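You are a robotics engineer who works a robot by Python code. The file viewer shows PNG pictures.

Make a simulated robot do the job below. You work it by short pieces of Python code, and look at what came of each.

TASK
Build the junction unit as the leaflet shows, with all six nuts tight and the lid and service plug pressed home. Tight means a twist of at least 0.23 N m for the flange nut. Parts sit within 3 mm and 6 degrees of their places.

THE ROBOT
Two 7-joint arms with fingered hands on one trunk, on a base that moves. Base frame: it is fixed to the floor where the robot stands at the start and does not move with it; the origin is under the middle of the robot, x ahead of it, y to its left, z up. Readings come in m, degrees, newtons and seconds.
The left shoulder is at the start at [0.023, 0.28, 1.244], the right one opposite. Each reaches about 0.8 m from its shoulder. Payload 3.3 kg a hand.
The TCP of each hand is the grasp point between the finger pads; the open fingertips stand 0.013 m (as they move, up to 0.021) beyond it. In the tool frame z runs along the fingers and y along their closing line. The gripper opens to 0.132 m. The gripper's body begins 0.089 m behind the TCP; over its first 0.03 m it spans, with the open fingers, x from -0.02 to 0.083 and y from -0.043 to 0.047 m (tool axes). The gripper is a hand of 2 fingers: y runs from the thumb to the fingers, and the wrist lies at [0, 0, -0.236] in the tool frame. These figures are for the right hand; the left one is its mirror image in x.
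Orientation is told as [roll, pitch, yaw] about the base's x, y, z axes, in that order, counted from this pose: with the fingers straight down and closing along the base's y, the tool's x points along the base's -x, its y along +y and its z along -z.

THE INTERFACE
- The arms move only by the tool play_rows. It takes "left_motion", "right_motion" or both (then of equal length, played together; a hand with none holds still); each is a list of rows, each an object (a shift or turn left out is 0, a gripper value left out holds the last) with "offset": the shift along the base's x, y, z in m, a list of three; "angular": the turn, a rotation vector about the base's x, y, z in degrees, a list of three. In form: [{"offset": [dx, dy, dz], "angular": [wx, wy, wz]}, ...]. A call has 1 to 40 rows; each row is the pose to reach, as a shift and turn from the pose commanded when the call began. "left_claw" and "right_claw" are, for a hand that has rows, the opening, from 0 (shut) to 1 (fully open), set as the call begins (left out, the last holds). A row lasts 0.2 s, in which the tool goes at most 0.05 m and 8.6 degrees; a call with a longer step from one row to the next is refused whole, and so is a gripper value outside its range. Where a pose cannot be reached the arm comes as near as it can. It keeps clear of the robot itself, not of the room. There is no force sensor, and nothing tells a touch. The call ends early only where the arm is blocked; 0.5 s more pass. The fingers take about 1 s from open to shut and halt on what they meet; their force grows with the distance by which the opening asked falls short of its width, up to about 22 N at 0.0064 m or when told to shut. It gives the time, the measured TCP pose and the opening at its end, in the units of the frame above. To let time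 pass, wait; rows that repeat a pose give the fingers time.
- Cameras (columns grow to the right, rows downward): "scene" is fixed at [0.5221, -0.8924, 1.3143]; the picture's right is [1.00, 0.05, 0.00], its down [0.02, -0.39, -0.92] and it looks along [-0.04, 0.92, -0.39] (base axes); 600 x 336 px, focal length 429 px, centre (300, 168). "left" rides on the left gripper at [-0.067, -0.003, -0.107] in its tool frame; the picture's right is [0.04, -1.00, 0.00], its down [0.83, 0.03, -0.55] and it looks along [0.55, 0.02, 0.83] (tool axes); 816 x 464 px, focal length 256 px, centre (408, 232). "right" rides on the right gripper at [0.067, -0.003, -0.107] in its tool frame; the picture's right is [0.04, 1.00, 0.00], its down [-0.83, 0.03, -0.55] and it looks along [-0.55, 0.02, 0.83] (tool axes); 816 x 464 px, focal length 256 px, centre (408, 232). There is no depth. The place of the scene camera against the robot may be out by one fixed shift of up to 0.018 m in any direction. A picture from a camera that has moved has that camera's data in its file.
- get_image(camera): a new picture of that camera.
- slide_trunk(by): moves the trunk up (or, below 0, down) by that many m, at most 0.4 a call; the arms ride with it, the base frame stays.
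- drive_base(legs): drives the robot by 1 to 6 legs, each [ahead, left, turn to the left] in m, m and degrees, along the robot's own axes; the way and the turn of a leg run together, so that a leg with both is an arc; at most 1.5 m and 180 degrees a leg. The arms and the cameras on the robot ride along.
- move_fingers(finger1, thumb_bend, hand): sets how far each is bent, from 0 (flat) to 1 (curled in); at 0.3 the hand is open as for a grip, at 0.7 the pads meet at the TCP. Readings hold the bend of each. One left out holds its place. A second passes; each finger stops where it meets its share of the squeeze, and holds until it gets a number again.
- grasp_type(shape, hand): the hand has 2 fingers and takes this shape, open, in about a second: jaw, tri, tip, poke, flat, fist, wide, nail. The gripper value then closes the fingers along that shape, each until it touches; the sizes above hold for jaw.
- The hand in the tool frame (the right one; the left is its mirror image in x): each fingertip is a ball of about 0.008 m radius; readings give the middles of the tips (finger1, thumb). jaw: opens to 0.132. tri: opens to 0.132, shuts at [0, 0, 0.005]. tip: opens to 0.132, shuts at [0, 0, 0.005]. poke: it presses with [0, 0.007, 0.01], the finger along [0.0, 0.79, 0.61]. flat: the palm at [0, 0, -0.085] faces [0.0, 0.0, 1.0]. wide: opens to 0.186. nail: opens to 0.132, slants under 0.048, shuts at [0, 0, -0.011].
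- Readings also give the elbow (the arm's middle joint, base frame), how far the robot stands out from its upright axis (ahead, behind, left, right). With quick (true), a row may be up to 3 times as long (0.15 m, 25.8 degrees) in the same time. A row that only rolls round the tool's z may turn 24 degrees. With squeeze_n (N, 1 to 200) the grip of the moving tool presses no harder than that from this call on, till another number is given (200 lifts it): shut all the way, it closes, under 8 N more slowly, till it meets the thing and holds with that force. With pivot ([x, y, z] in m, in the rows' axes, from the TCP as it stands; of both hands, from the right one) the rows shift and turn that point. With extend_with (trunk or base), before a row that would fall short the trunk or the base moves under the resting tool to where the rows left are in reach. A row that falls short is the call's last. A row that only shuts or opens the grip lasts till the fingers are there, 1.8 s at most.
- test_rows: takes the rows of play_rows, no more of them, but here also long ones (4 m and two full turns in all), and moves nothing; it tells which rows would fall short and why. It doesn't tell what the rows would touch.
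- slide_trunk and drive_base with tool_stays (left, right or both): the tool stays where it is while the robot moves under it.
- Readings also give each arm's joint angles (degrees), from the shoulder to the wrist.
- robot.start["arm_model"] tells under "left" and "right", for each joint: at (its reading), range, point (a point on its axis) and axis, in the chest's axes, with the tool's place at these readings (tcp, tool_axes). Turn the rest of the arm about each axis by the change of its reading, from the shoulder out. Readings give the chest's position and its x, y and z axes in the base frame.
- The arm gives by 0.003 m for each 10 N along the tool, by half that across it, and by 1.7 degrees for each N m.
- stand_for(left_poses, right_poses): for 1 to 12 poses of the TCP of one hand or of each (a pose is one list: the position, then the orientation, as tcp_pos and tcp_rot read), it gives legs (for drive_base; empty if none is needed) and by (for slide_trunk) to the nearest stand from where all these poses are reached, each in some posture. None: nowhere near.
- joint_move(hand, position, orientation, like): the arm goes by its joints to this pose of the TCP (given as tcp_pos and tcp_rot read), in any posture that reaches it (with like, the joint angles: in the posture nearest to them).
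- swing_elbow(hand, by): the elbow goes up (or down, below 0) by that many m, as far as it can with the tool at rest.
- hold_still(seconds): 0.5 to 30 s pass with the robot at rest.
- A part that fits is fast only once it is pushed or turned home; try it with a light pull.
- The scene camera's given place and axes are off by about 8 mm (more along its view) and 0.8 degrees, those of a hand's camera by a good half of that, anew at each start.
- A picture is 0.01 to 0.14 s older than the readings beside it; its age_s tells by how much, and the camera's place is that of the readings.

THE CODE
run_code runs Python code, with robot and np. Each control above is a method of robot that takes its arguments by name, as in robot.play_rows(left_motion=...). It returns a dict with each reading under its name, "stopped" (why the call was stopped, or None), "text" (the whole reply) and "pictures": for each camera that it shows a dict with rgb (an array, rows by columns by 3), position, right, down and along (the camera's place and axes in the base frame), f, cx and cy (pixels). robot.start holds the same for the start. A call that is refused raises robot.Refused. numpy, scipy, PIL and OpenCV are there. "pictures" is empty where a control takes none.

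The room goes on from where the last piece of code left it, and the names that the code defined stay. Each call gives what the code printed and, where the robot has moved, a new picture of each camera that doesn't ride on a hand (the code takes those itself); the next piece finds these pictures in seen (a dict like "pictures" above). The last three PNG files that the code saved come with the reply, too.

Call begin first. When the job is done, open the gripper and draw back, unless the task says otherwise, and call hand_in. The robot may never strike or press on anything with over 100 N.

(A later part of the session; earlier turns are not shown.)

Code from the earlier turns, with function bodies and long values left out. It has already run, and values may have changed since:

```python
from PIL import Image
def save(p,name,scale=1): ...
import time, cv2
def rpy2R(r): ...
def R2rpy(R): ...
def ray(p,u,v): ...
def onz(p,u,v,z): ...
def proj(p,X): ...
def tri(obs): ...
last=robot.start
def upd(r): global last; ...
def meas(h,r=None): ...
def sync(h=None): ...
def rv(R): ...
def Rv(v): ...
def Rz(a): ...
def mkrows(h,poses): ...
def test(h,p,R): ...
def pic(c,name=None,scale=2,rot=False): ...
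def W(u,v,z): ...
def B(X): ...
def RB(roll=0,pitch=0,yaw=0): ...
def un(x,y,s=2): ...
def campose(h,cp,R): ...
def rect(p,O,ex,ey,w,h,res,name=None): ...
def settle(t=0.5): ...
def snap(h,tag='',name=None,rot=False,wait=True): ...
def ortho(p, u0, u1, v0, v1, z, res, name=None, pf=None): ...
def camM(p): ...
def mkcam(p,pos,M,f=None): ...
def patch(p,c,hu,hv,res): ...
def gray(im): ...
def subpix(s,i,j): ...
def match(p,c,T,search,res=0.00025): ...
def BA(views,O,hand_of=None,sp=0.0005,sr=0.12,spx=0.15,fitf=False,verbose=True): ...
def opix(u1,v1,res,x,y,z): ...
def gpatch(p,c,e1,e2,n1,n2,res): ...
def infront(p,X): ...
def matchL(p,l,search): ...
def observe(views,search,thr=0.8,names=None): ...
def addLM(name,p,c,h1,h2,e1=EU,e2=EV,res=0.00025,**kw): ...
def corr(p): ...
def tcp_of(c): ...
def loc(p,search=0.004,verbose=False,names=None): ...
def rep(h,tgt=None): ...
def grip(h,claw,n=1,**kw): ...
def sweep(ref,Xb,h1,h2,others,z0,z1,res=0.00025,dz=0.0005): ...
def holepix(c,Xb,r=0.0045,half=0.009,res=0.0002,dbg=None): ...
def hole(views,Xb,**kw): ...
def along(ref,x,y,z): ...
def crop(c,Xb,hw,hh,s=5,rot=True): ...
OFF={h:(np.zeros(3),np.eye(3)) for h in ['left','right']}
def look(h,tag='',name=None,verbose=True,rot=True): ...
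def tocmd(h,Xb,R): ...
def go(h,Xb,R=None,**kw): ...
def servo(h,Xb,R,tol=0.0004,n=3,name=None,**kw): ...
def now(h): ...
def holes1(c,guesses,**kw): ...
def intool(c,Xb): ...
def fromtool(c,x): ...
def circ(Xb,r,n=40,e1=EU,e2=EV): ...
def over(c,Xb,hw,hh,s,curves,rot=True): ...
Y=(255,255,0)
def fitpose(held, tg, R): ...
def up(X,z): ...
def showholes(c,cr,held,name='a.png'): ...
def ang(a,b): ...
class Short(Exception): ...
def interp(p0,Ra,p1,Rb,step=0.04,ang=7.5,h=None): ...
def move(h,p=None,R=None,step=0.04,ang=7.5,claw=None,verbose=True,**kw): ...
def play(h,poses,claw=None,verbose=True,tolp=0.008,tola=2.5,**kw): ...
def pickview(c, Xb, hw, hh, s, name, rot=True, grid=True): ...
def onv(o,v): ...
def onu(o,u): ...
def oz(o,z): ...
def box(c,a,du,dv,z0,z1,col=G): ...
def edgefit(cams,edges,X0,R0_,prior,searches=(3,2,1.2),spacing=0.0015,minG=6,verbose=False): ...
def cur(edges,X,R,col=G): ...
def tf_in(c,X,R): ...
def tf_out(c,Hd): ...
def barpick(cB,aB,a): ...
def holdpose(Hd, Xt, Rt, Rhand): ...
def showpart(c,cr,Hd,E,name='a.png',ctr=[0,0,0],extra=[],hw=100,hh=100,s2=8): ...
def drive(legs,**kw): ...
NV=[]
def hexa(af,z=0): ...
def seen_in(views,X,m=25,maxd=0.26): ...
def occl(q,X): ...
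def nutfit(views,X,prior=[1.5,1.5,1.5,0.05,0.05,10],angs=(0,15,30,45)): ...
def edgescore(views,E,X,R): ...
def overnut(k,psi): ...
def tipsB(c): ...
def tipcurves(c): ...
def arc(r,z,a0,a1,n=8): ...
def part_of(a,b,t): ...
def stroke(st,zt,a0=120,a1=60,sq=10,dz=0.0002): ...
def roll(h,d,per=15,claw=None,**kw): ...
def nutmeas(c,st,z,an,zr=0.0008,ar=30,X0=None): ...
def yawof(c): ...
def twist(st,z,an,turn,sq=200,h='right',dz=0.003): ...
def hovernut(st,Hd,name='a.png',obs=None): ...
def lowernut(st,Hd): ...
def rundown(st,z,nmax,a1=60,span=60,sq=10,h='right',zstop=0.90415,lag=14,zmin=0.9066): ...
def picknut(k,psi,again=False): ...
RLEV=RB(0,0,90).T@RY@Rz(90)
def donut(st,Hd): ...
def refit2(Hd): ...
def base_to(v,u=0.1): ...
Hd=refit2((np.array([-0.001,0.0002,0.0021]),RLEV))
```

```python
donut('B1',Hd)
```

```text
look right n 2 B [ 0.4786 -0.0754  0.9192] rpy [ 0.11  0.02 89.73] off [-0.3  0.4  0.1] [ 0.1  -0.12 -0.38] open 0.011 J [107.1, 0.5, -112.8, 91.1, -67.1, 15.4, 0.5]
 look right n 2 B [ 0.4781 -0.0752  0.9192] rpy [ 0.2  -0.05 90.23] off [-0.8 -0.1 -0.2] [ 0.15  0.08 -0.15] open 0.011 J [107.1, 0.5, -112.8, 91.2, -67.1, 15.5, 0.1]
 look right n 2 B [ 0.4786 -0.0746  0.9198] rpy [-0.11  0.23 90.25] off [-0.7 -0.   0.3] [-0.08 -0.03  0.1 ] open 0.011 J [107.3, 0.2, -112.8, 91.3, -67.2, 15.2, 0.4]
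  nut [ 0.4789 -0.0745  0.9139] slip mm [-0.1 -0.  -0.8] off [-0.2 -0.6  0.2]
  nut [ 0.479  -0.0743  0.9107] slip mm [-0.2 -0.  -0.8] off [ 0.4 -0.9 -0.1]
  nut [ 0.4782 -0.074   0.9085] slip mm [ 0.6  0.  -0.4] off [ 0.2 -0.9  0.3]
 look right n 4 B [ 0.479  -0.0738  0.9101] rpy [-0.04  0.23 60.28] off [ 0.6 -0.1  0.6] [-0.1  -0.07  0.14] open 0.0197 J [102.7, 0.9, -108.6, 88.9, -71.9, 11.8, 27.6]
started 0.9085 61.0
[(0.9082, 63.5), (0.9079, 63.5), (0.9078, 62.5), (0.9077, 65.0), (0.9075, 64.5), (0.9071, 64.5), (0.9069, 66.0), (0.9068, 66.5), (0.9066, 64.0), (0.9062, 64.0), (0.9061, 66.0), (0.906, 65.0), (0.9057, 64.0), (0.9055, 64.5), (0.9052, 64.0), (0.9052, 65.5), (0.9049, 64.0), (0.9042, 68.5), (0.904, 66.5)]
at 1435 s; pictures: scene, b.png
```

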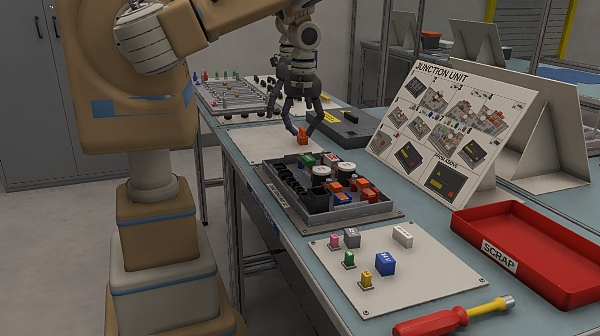

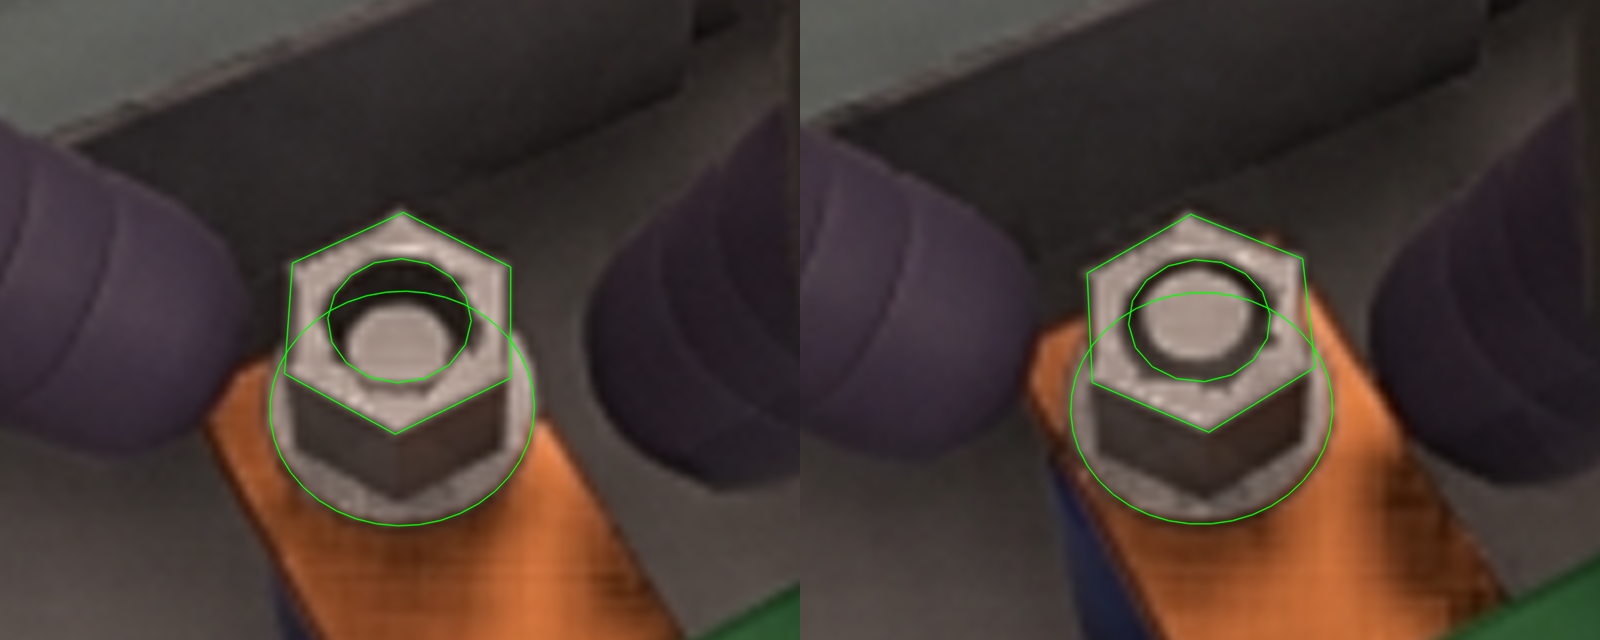

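```python
ims=[]
for q in [NV[5],NV[8],NV[7]]:
    im=ortho(q,0.36,0.62,-0.71,-0.63,0.869,0.0002).copy(); print(B(q['position']))
    for u in np.arange(0.37,0.62,0.01):
        y=int((0.62-u)/0.0002); cv2.line(im,(0,y),(12,y),Y,1); cv2.putText(im,'%d'%round(u*1000),(14,y+4),0,0.4,Y,1)
    for v in np.arange(-0.70,-0.63,0.01):
        x=int((-0.63-v)/0.0002); cv2.line(im,(x,0),(x,12),Y,1); cv2.putText(im,'%d'%round(-v*1000),(x-12,26),0,0.4,Y,1)
    ims.append(im)
Image.fromarray(np.hstack(ims)).save('a.png')
```

```text
[ 0.4381 -0.6654  1.0616]
[ 0.4941 -0.7225  1.0523]
[ 0.6201 -0.6567  1.0315]
at 1435 s; pictures: a.png
```

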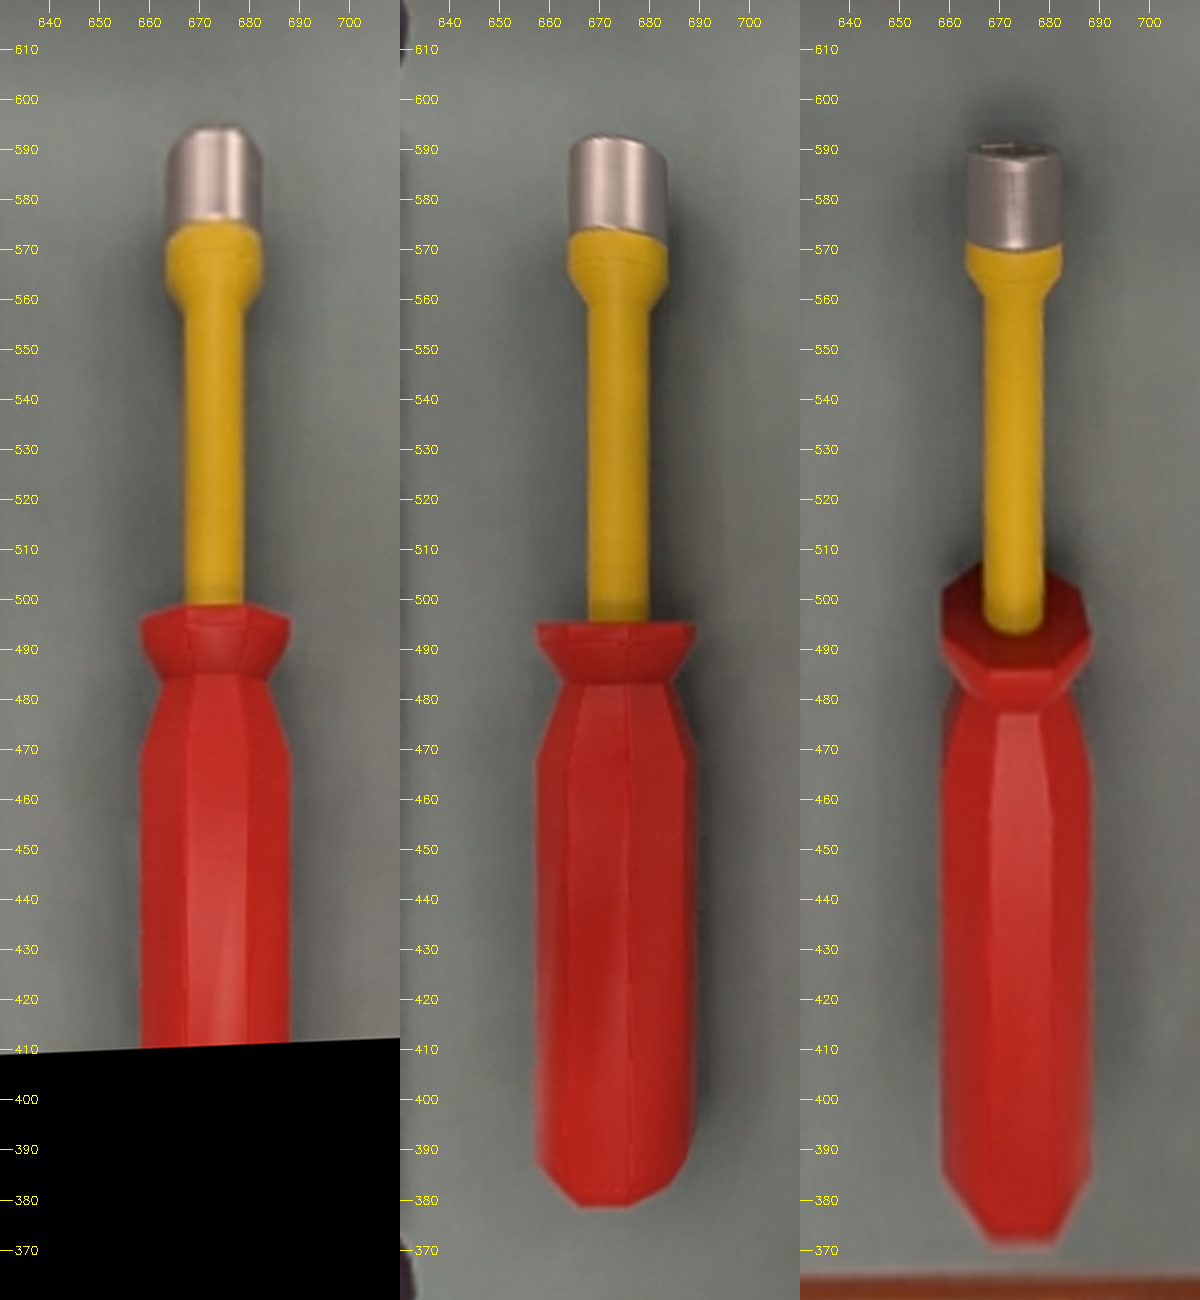

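```python
go('right',[0.46,-0.30,0.98],RB(0,0,20),step=0.03)
go('left',[0.48,0.12,1.02],RB(0,0,110),step=0.03)
base_to(-0.36,0.06)
DV=-0.6732
go('right',[0.415,DV,0.96],RB(0,0,0),step=0.02,claw=0.36)
c=servo('right',np.array([0.415,DV,0.905]),RB(0,0,0),step=0.01,n=2,tol=0.0007,name='a.png')
ortho(c,0.36,0.62,-0.71,-0.63,0.8685,0.0002,'b.png');
```

```text
drive None base [ 0.0596 -0.3597] 25.5
 look right n 5 B [ 0.4148 -0.6731  0.9047] rpy [-0.1  -0.07  0.19] off [-0.5  0.9 -0.2] [-0.07 -0.04  0.13] open 0.0467 J [110.7, 45.0, -122.1, 116.0, -68.0, 4.4, 68.3]
at 1446 s; pictures: scene, a.png, b.png
```

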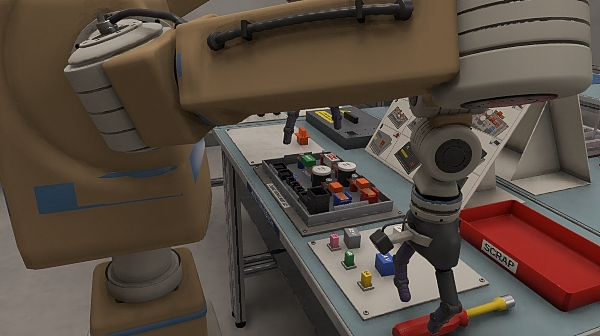

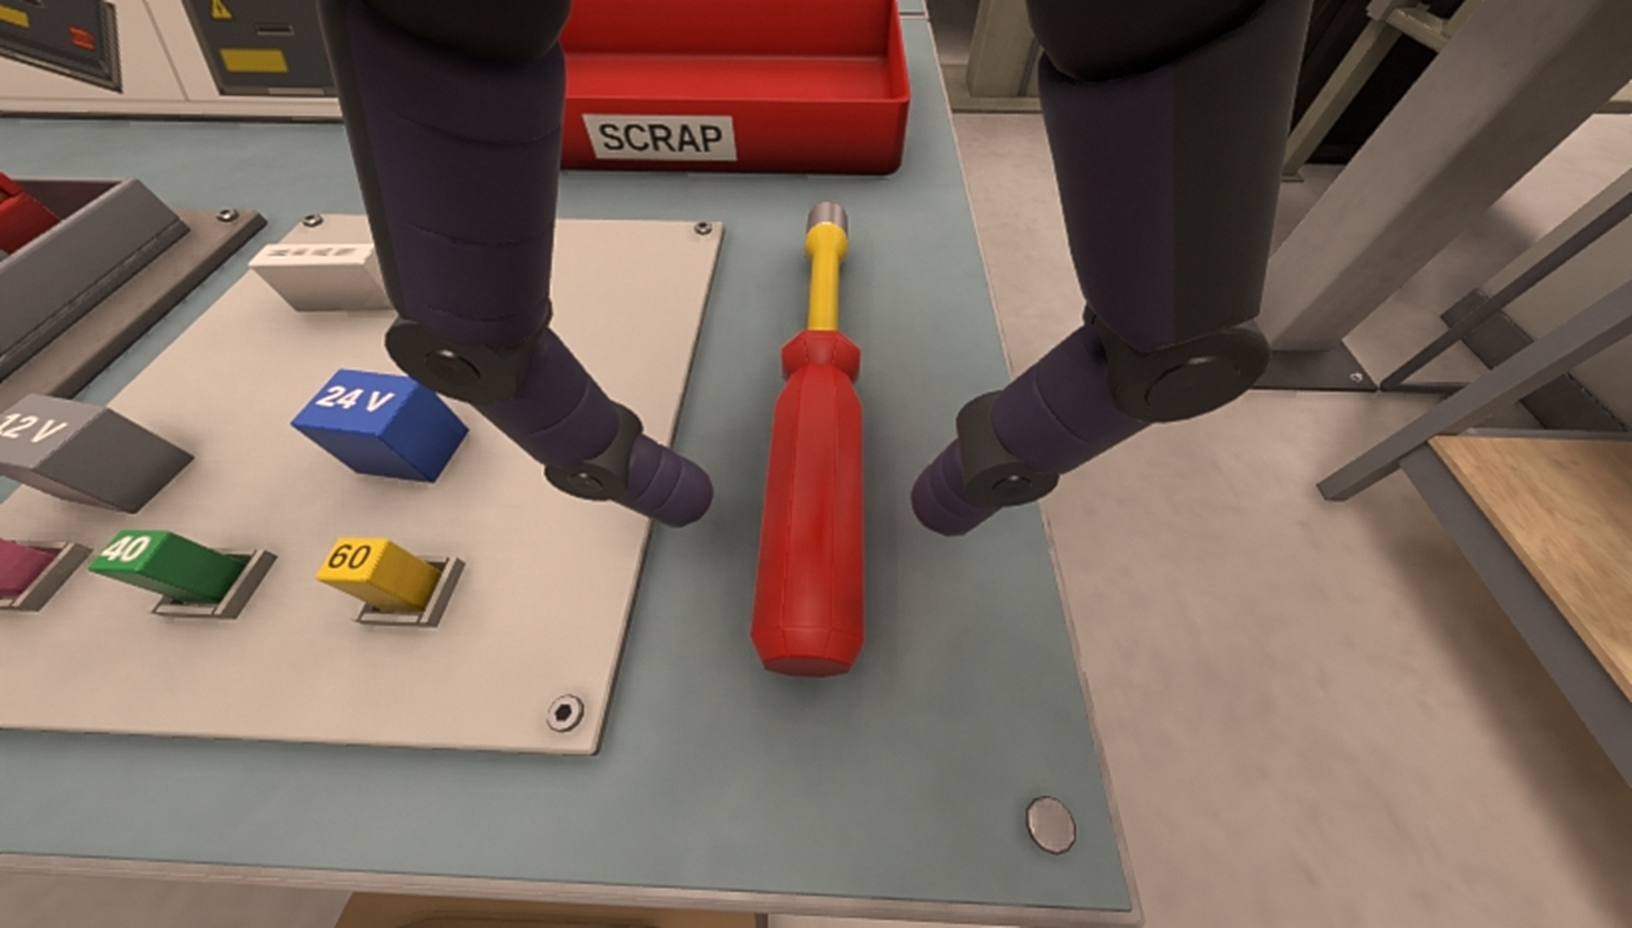

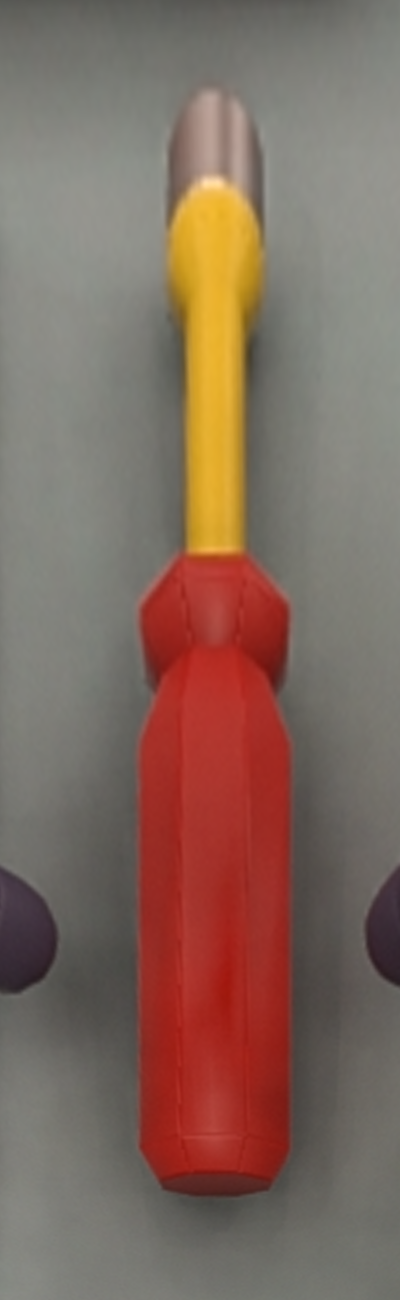

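```python
c=servo('right',np.array([0.415,DV,0.874]),RB(0,0,0),step=0.006,n=2,tol=0.0007)
grip('right',0,squeeze_n=6); c=look('right'); print(last['right_fingertips'])
def arcpos(th,L=0.175,u0=0.590,z0=0.869): return np.array([u0-L*np.cos(np.radians(th)),DV,z0+0.005+L*np.sin(np.radians(th))])
play('right',[tocmd('right',arcpos(t),RB(0,0,0)) for t in np.arange(2,25,2.)],verbose=False)
c=look('right',name='a.png'); pic('scene','b.png',3);
```

```text
look right n 2 B [ 0.4157 -0.6736  0.8736] rpy [ 0.03  0.11 -0.31] off [ 0.2  0.5 -0.6] [-0.04  0.06 -0.18] open 0.0467 J [105.6, 44.3, -123.1, 113.2, -65.1, 0.6, 66.8]
 look right n 3 B [ 0.4143 -0.6731  0.8747] rpy [0.05 0.06 0.17] off [-0.5  0.6  0.1] [ 0.01  0.12 -0.01] open 0.0467 J [105.8, 44.4, -123.0, 113.7, -65.2, 0.7, 66.6]
 look right n 3 B [ 0.4143 -0.6731  0.8744] rpy [0.05 0.06 0.18] off [-0.6  0.6 -0.2] [0.01 0.13 0.  ] open 0.0266 J [105.7, 44.4, -123.0, 113.7, -65.2, 0.7, 66.6]
[[-0.0007, 0.0209, 0.0048], [0.0002, -0.0212, 0.0042]]
 look right n 9 B [ 0.4297 -0.6735  0.9446] rpy [0.03 0.19 0.2 ] off [-1.   0.3 -0.8] [0.04 0.32 0.2 ] open 0.0266 J [116.3, 44.0, -120.3, 113.2, -71.8, 11.6, 66.5]
at 1455 s; pictures: scene, a.png, b.png
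```

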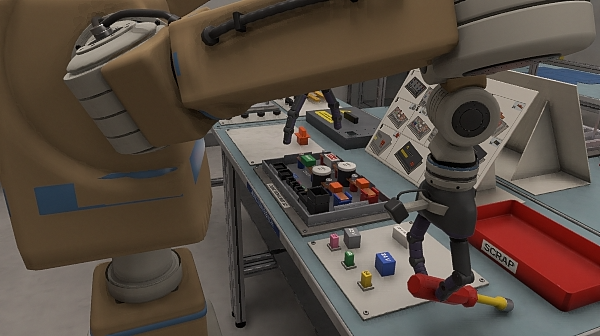

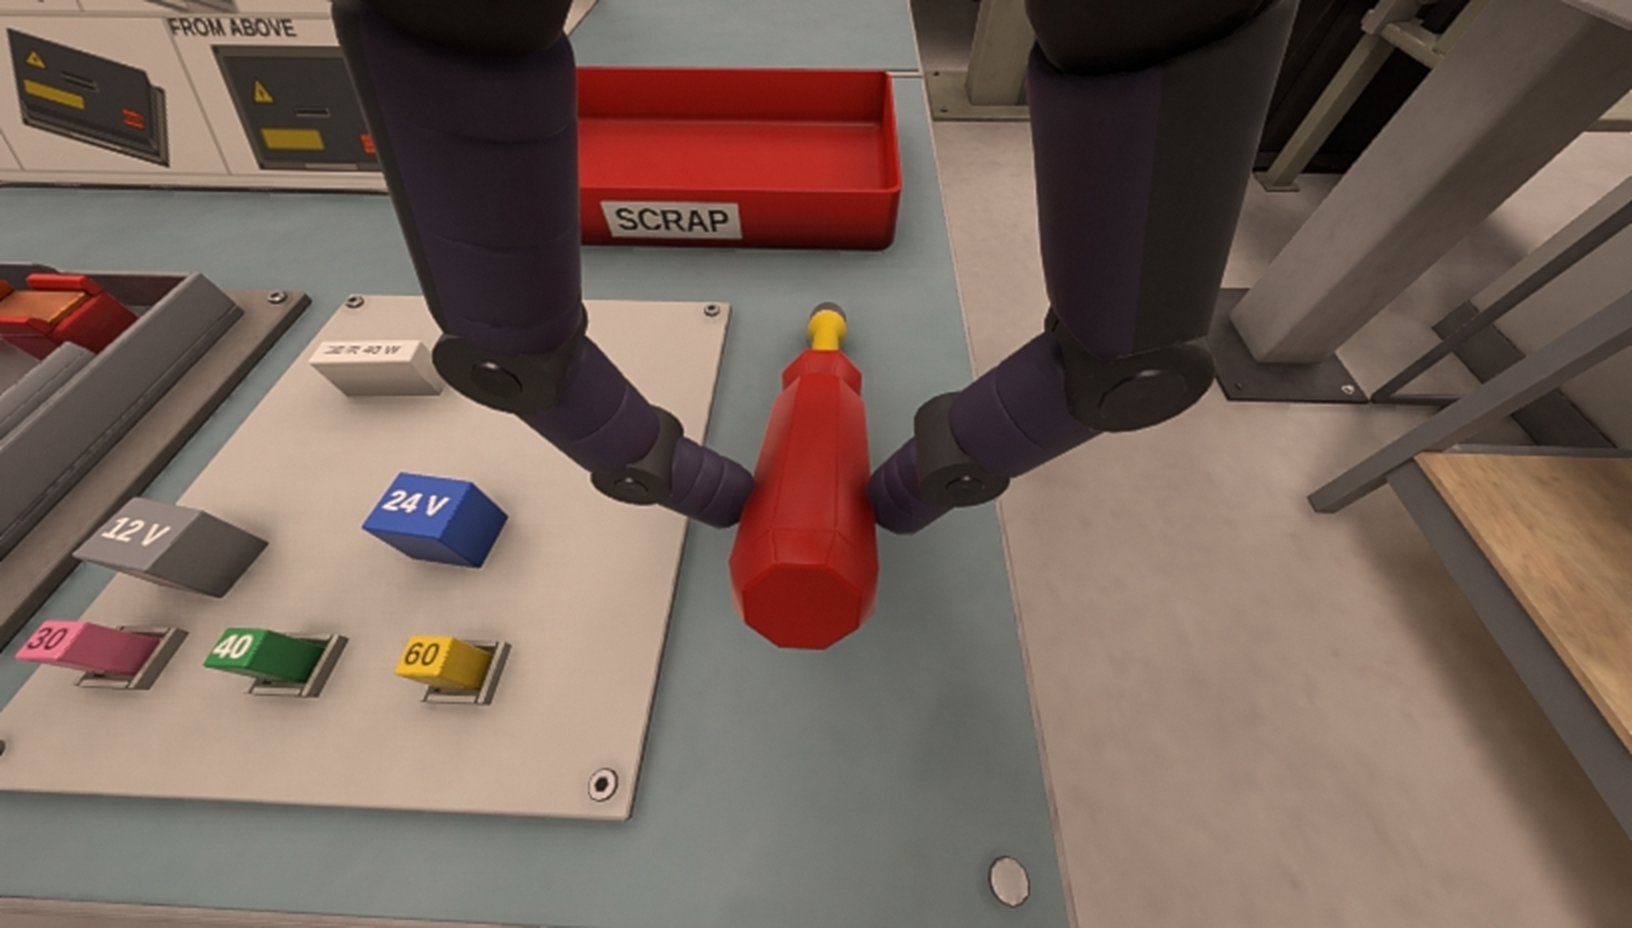

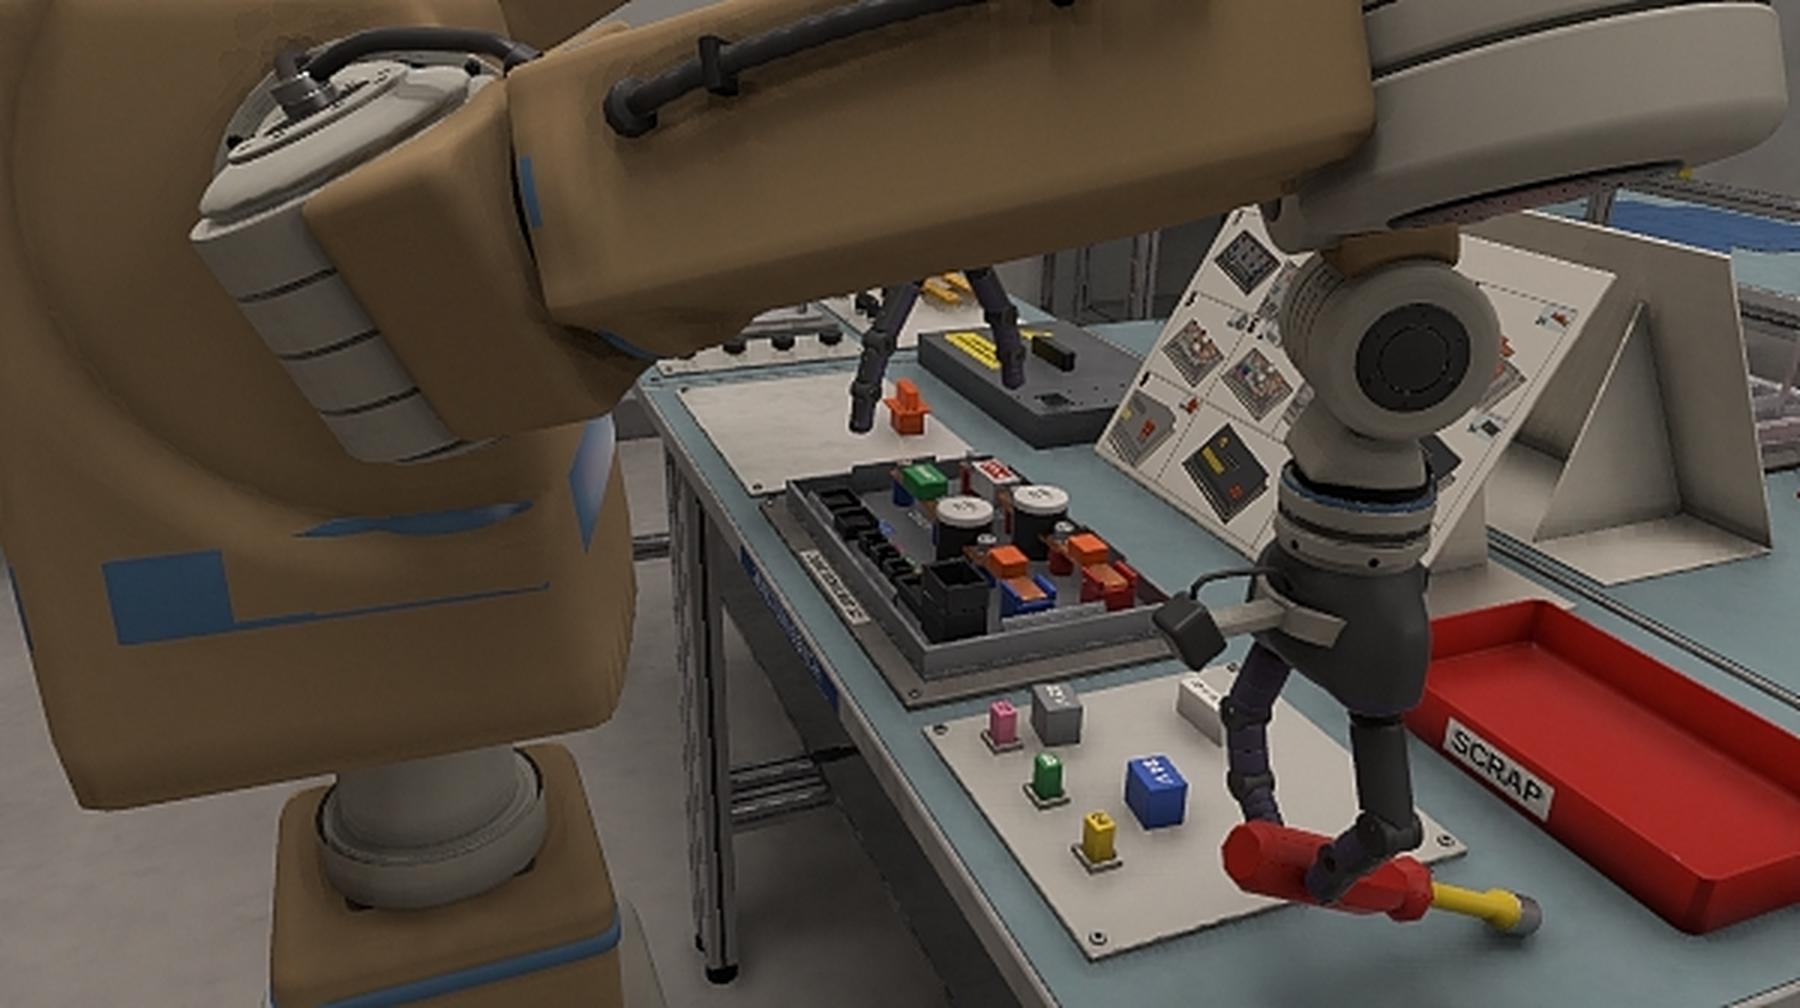

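```python
import inspect
print(last['text'][:2500])
pic('scene','s.png',2); pic('right','r.png',1.5); pic('left','l.png',1.5)
```

```text
t: 1454.6
left_tcp_pos: [0.4984, -0.0292, 1.02]
left_tcp_rot: [0.0, -0.2, 135.6]
left_opening: 0.1314
left_shape: jaw
left_bend: [0.3, 0.31]
left_fingertips: [[0.0001, 0.0739, 0.0046], [0.0002, -0.0755, 0.0042]]
left_joint angles: [123.2, 9.8, -112.0, 99.4, -69.1, 28.4, 18.8]
left_elbow: [0.3317, 0.0909, 1.37]
right_tcp_pos: [0.6735, -0.4294, 0.944]
right_tcp_rot: [-0.1, 0.2, 25.2]
right_opening: 0.0266
right_shape: jaw
right_bend: [0.62, 0.62]
right_fingertips: [[-0.0007, 0.0209, 0.0048], [0.0002, -0.0212, 0.0042]]
right_joint angles: [116.3, 44.0, -120.3, 113.2, -71.8, 11.6, 66.5]
right_elbow: [0.6223, -0.6198, 1.313]
trunk travel left (down, up): [-0.507, 0.254]
robot x, y, heading: [0.206, -0.3009, 25.5]
stands out: [0.461, 0.303, 0.361, 0.538]
chest position: [0.2175, -0.2964, 1.2248]
chest axes: [[0.9031, 0.4289, -0.0224], [-0.429, 0.9033, 0.0011], [0.0207, 0.0086, 0.9997]]
at 1455 s; pictures: s.png, r.png, l.png
```

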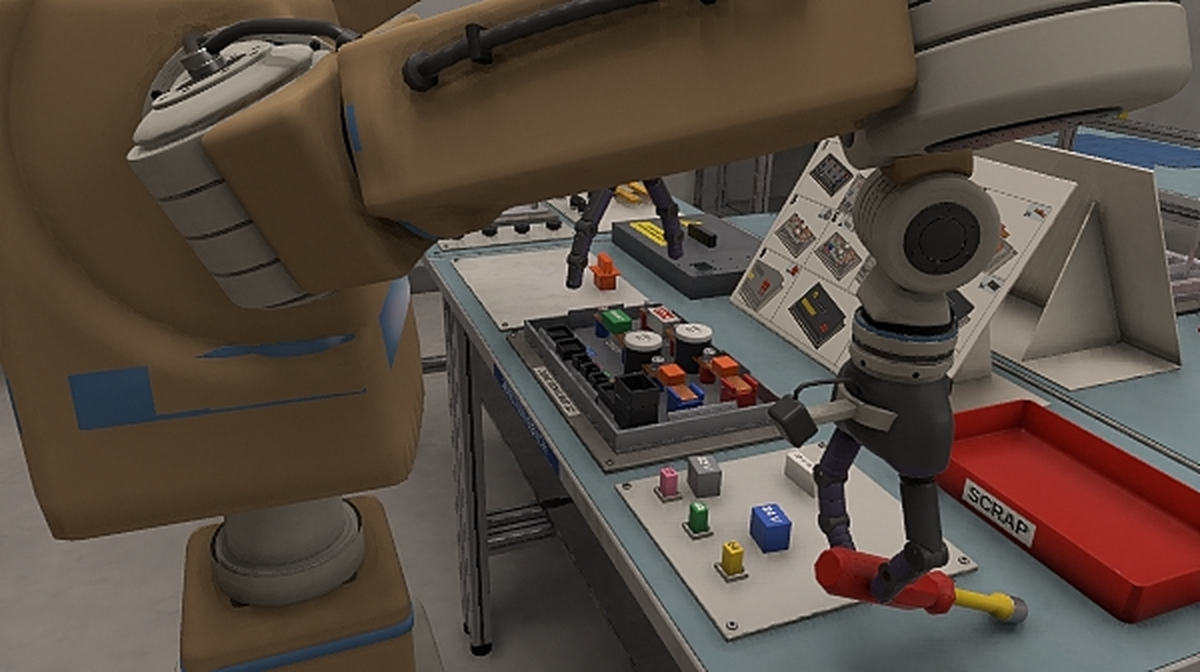

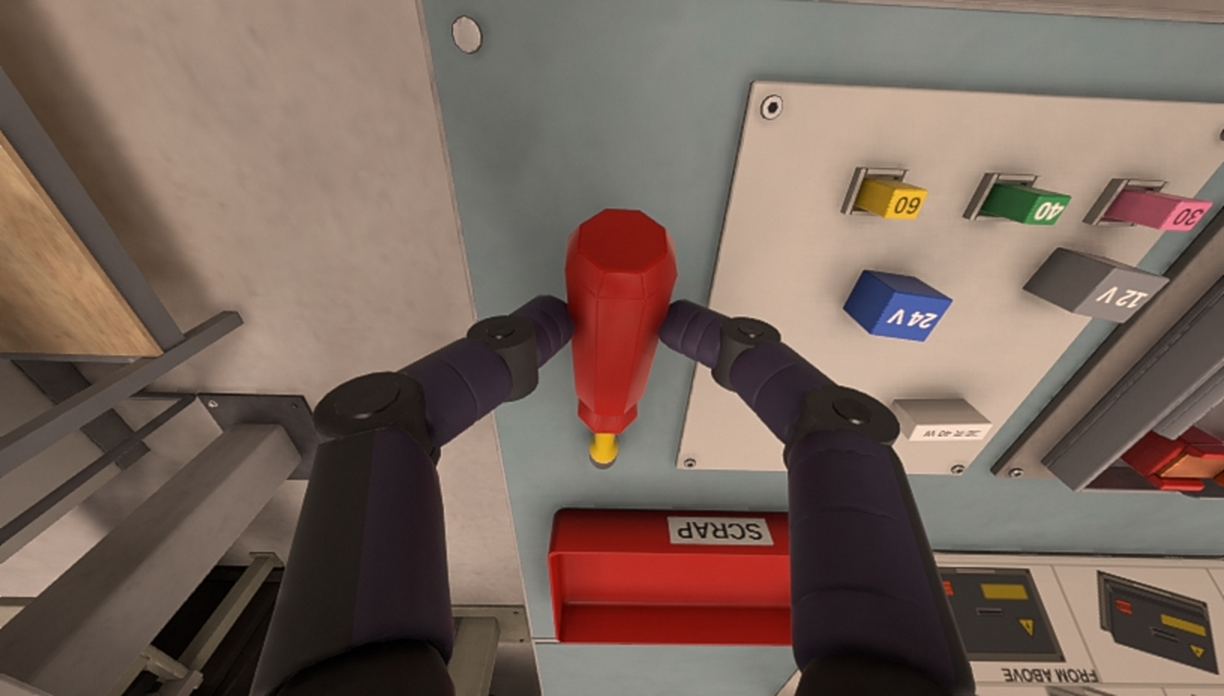

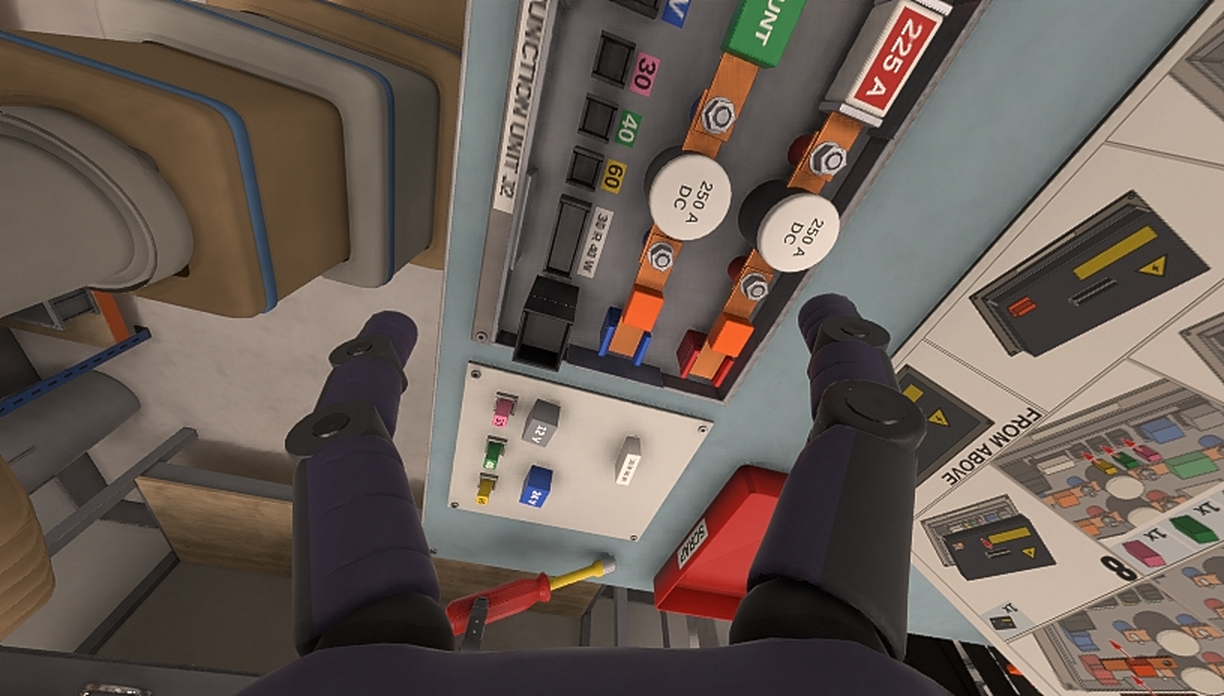

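```python
for t in (45,60,75,90):
    print(t,arcpos(t)); test('right',*tocmd('right',arcpos(t),RB(0,0,0)))
print(OFF)
print(robot.start['arm_model']['right'])
```

```text
45 [ 0.4663 -0.6732  0.9977]
every row is in reach
right fingertips at the last pose, as now bent (base frame): [[0.699, -0.394, 0.994], [0.716, -0.432, 0.995]]
60 [ 0.5025 -0.6732  1.0256]
every row is in reach
right fingertips at the last pose, as now bent (base frame): [[0.732, -0.379, 1.022], [0.749, -0.417, 1.023]]
75 [ 0.5447 -0.6732  1.043 ]
every row is in reach
right fingertips at the last pose, as now bent (base frame): [[0.77, -0.361, 1.039], [0.787, -0.399, 1.04]]
90 [ 0.59   -0.6732  1.049 ]
every row is in reach
right fingertips at the last pose, as now bent (base frame): [[0.811, -0.342, 1.045], [0.828, -0.38, 1.046]]
{'left': (array([0.0003, 0.0009, 0.0002]), array([[ 1.    ,  0.0018,  0.0006],
       [-0.0018,  1.    , -0.0012],
       [-0.0006,  0.0012,  1.    ]])), 'right': (array([-0.001 , -0.0001, -0.0008]), array([[ 1.    , -0.0034,  0.0053],
       [ 0.0034,  1.    ,  0.0018],
       [-0.0053, -0.0018,  1.    ]]))}
{'at': [144.69, 22.99, -100.0, 110.93, -83.61, 50.09, 86.38], 'range': [[-66.0, 170.0], [-23.0, 147.0], [-147.0, 147.0], [2.0, 144.0], [-84.0, 84.0], [-115.0, 115.0], [-172.0, 172.0]], 'point': [[0.0158, -0.2134, 0.001], [0.0158, -0.2795, 0.0011], [0.0621, -0.3136, 0.0669], [0.1803, -0.3674, 0.2265], [0.2277, -0.1733, 0.2349], [0.2828, -0.1768, 0.1906], [0.2839, -0.1768, 0.1356]], 'axis': [[0.0, -1.0, 0.0006], [0.818, -0.0003, -0.5752], [0.5295, -0.3901, 0.7532], [-0.7665, 0.1602, 0.6219], [0.6244, -0.0405, 0.7801], [0.064, 0.998, 0.0006], [0.0205, -0.0007, -0.9998]], 'slides': [False, False, False, False, False, False, False], 'tcp': [0.2877, -0.177, -0.0457], 'tool_axes':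 [[-0.9998, 0.0009, -0.0205], [0.0009, 1.0, -0.0007], [0.0205, -0.0007, -0.9998]]}
at 1455 s; pictures: scene
```

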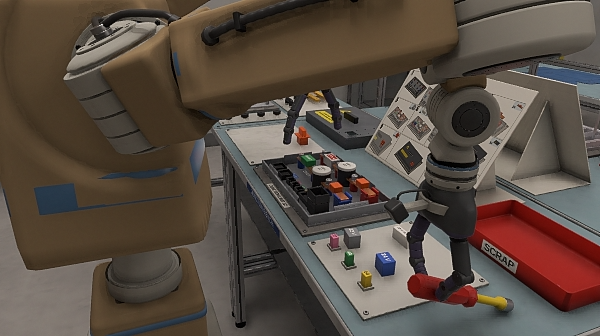

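```python
play('right',[tocmd('right',arcpos(t),RB(0,0,0)) for t in np.arange(27,61,3)])
c=look('right',name='r.png'); pic('scene','s.png',2); pic('left','l.png',1.5)
```

```text
right t 1458.1 B [ 0.5025 -0.6734  1.0275] rpy [-0.2 -0.5 -0.2] err [-1.   0.2  1.1] [-0.2 -0.2 -0. ] open 0.0266 J [124.7, 32.4, -123.3, 89.0, -76.6, 27.4, 52.4]
 look right n 8 B [ 0.5027 -0.6736  1.027 ] rpy [-0.16 -0.44 -0.28] off [-0.7 -0.1  0.6] [-0.13 -0.13 -0.08] open 0.0266 J [124.7, 32.4, -123.3, 89.0, -76.6, 27.4, 52.3]
at 1459 s; pictures: scene, r.png, s.png, l.png
```

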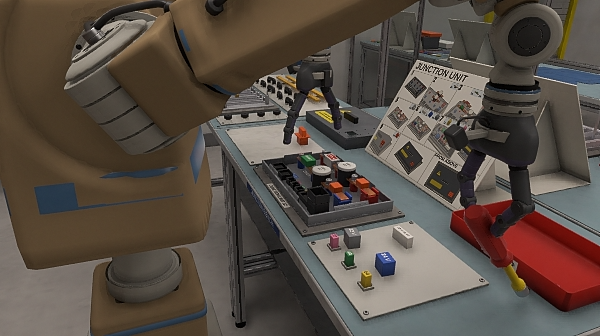

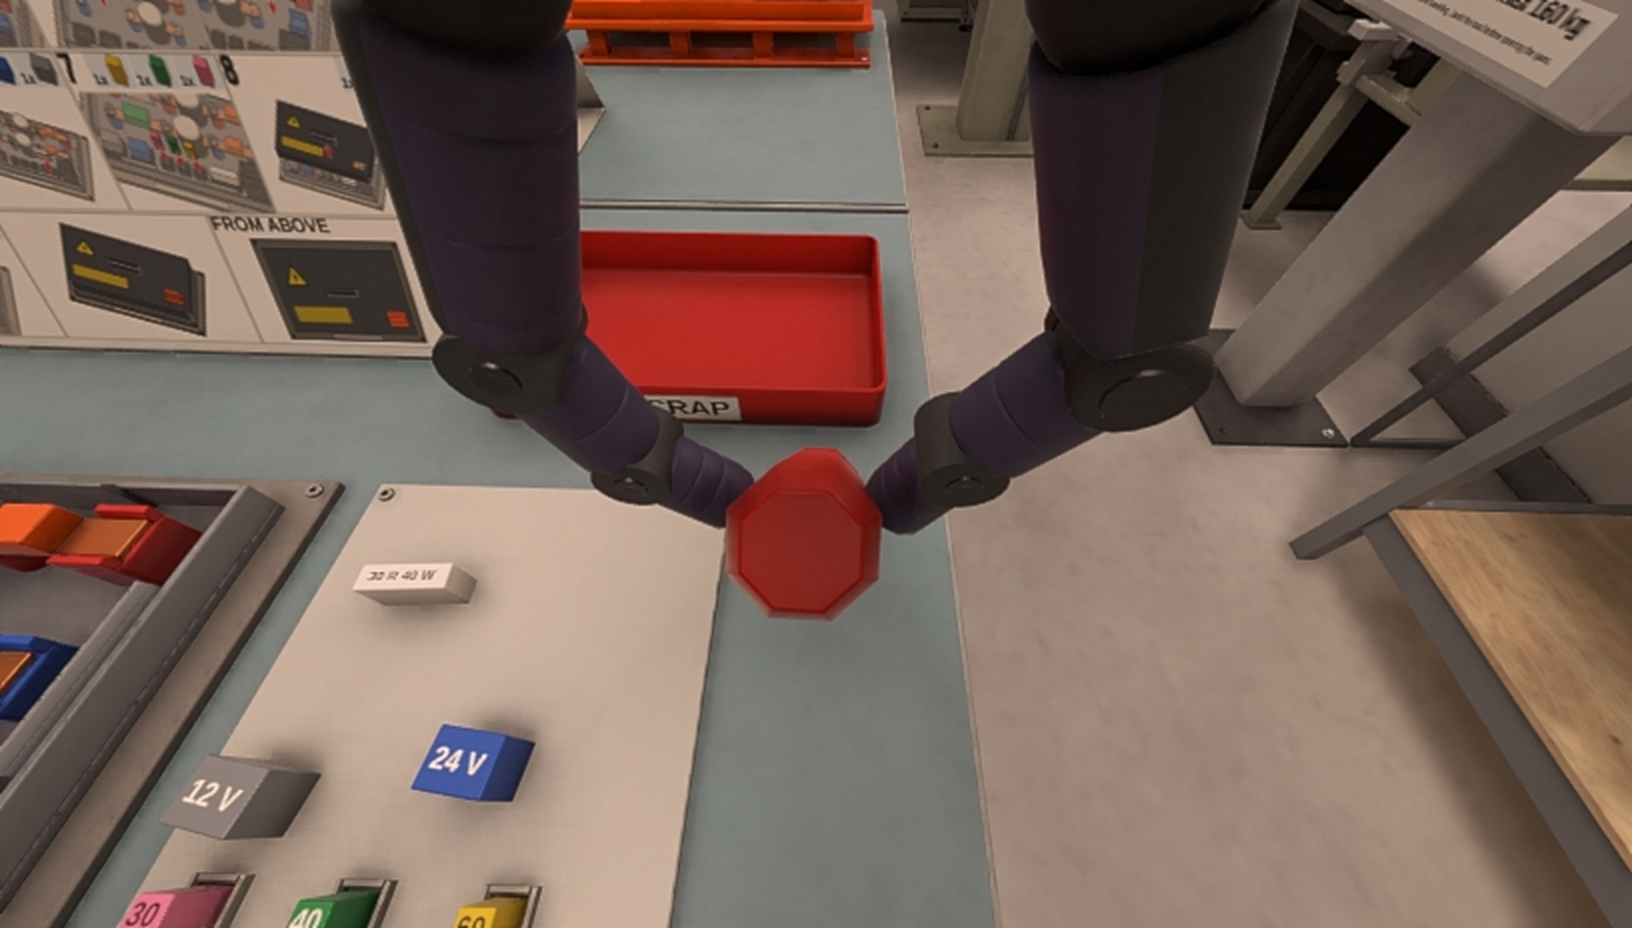

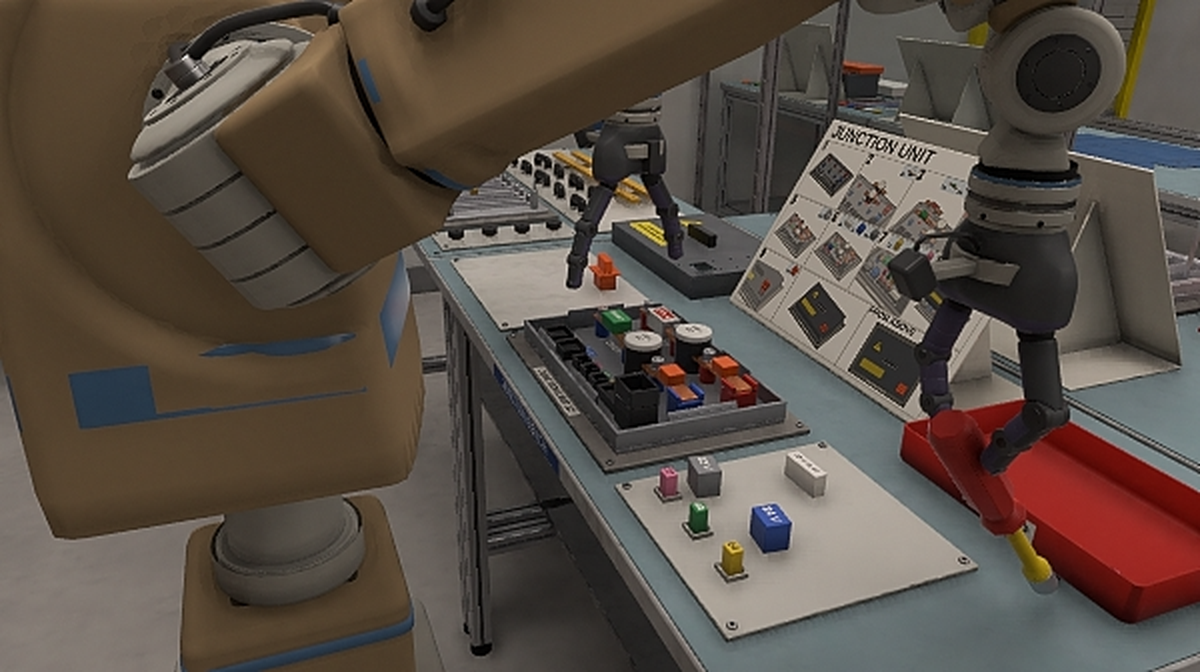

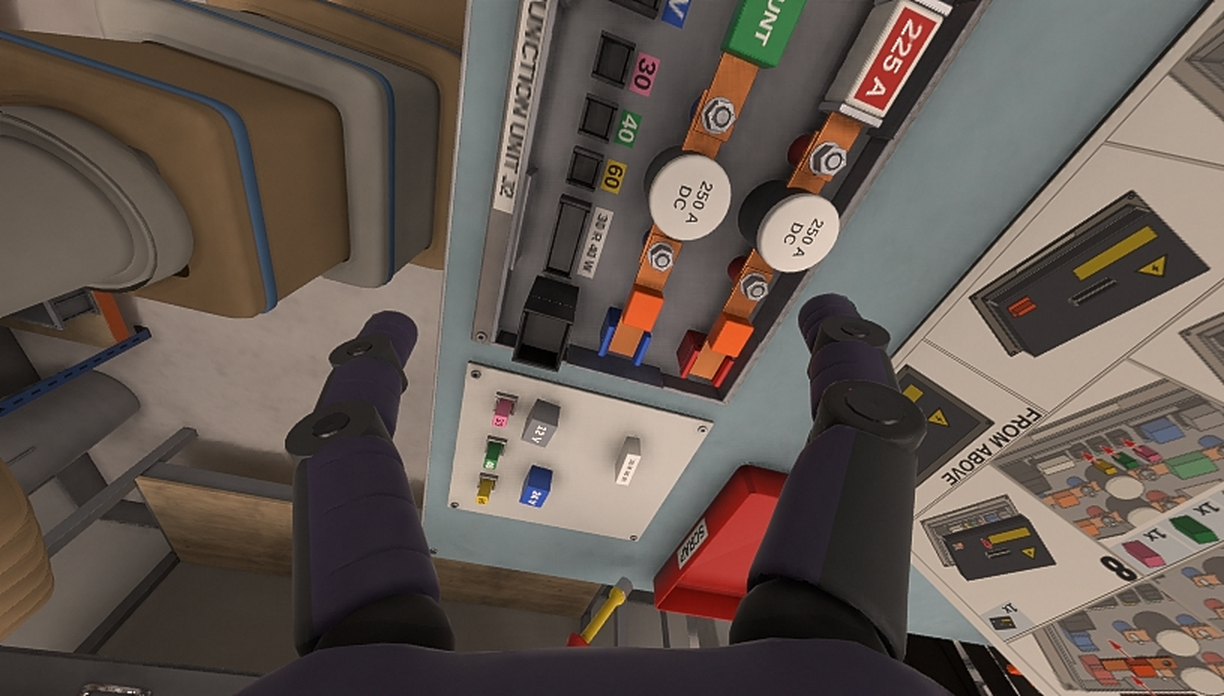

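```python
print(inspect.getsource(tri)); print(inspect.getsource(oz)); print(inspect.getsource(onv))
cl=look('left')
sc_=pic('scene')
print(onv(cl,(622/1.5,580/1.5),DV))
print(onv(sc_,(1046/2,588/2),DV), onv(sc_,(950/2,428/2),DV))
print(onv(sc_,(1022/2,611/2),DV), onv(sc_,(830/2,570/2),DV))
```

```text
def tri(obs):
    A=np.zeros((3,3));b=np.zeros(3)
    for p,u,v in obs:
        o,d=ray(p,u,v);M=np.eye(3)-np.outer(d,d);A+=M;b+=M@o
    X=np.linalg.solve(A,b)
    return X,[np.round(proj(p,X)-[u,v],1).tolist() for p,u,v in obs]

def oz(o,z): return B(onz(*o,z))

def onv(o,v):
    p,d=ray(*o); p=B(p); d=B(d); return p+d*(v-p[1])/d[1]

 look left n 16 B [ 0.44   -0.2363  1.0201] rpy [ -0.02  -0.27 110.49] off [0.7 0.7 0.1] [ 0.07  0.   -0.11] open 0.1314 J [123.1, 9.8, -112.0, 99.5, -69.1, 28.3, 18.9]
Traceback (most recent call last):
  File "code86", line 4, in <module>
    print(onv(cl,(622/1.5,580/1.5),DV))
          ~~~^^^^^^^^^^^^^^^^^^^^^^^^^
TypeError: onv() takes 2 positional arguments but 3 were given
at 1459 s; pictures: scene
```

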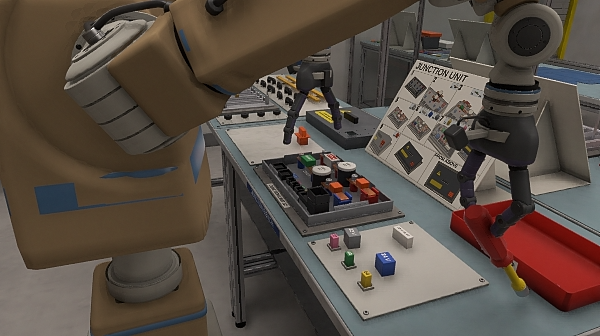

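```python
print(onv((cl,625/1.5,580/1.5),DV), onv((cl,610/1.5,567/1.5),DV))
print(onv((sc_,1046/2,588/2),DV), onv((sc_,950/2,428/2),DV))
print(onv((sc_,1022/2,611/2),DV), onv((sc_,830/2,570/2),DV))
```

```text
[ 0.603  -0.6732  0.8791] [ 0.5823 -0.6732  0.8657]
[ 0.6062 -0.6732  0.8862] [ 0.4803 -0.6732  1.0502]
[ 0.5861 -0.6732  0.871 ] [ 0.4002 -0.6732  0.9643]
at 1459 s; pictures: none, as the robot has not moved
```

```python
Xd=np.array([0.49,DV,1.035])
test('right',*tocmd('right',Xd,RB(0,-33,0)))
go('right',Xd,RB(0,-25,0),ang=3)
c=look('right',name='r.png'); pic('scene','s.png',2)
```

```text
every row is in reach
right fingertips at the last pose, as now bent (base frame): [[0.722, -0.383, 1.03], [0.739, -0.421, 1.031]]
 look right n 5 B [ 0.4902 -0.6726  1.034 ] rpy [  0.02 -24.69  -0.09] off [-0.5  0.5 -0.5] [-0.11  0.19 -0.17] open 0.0 J [129.9, 49.3, -119.1, 125.3, -70.0, -3.0, 73.6]
at 1462 s; pictures: scene, r.png, s.png
```

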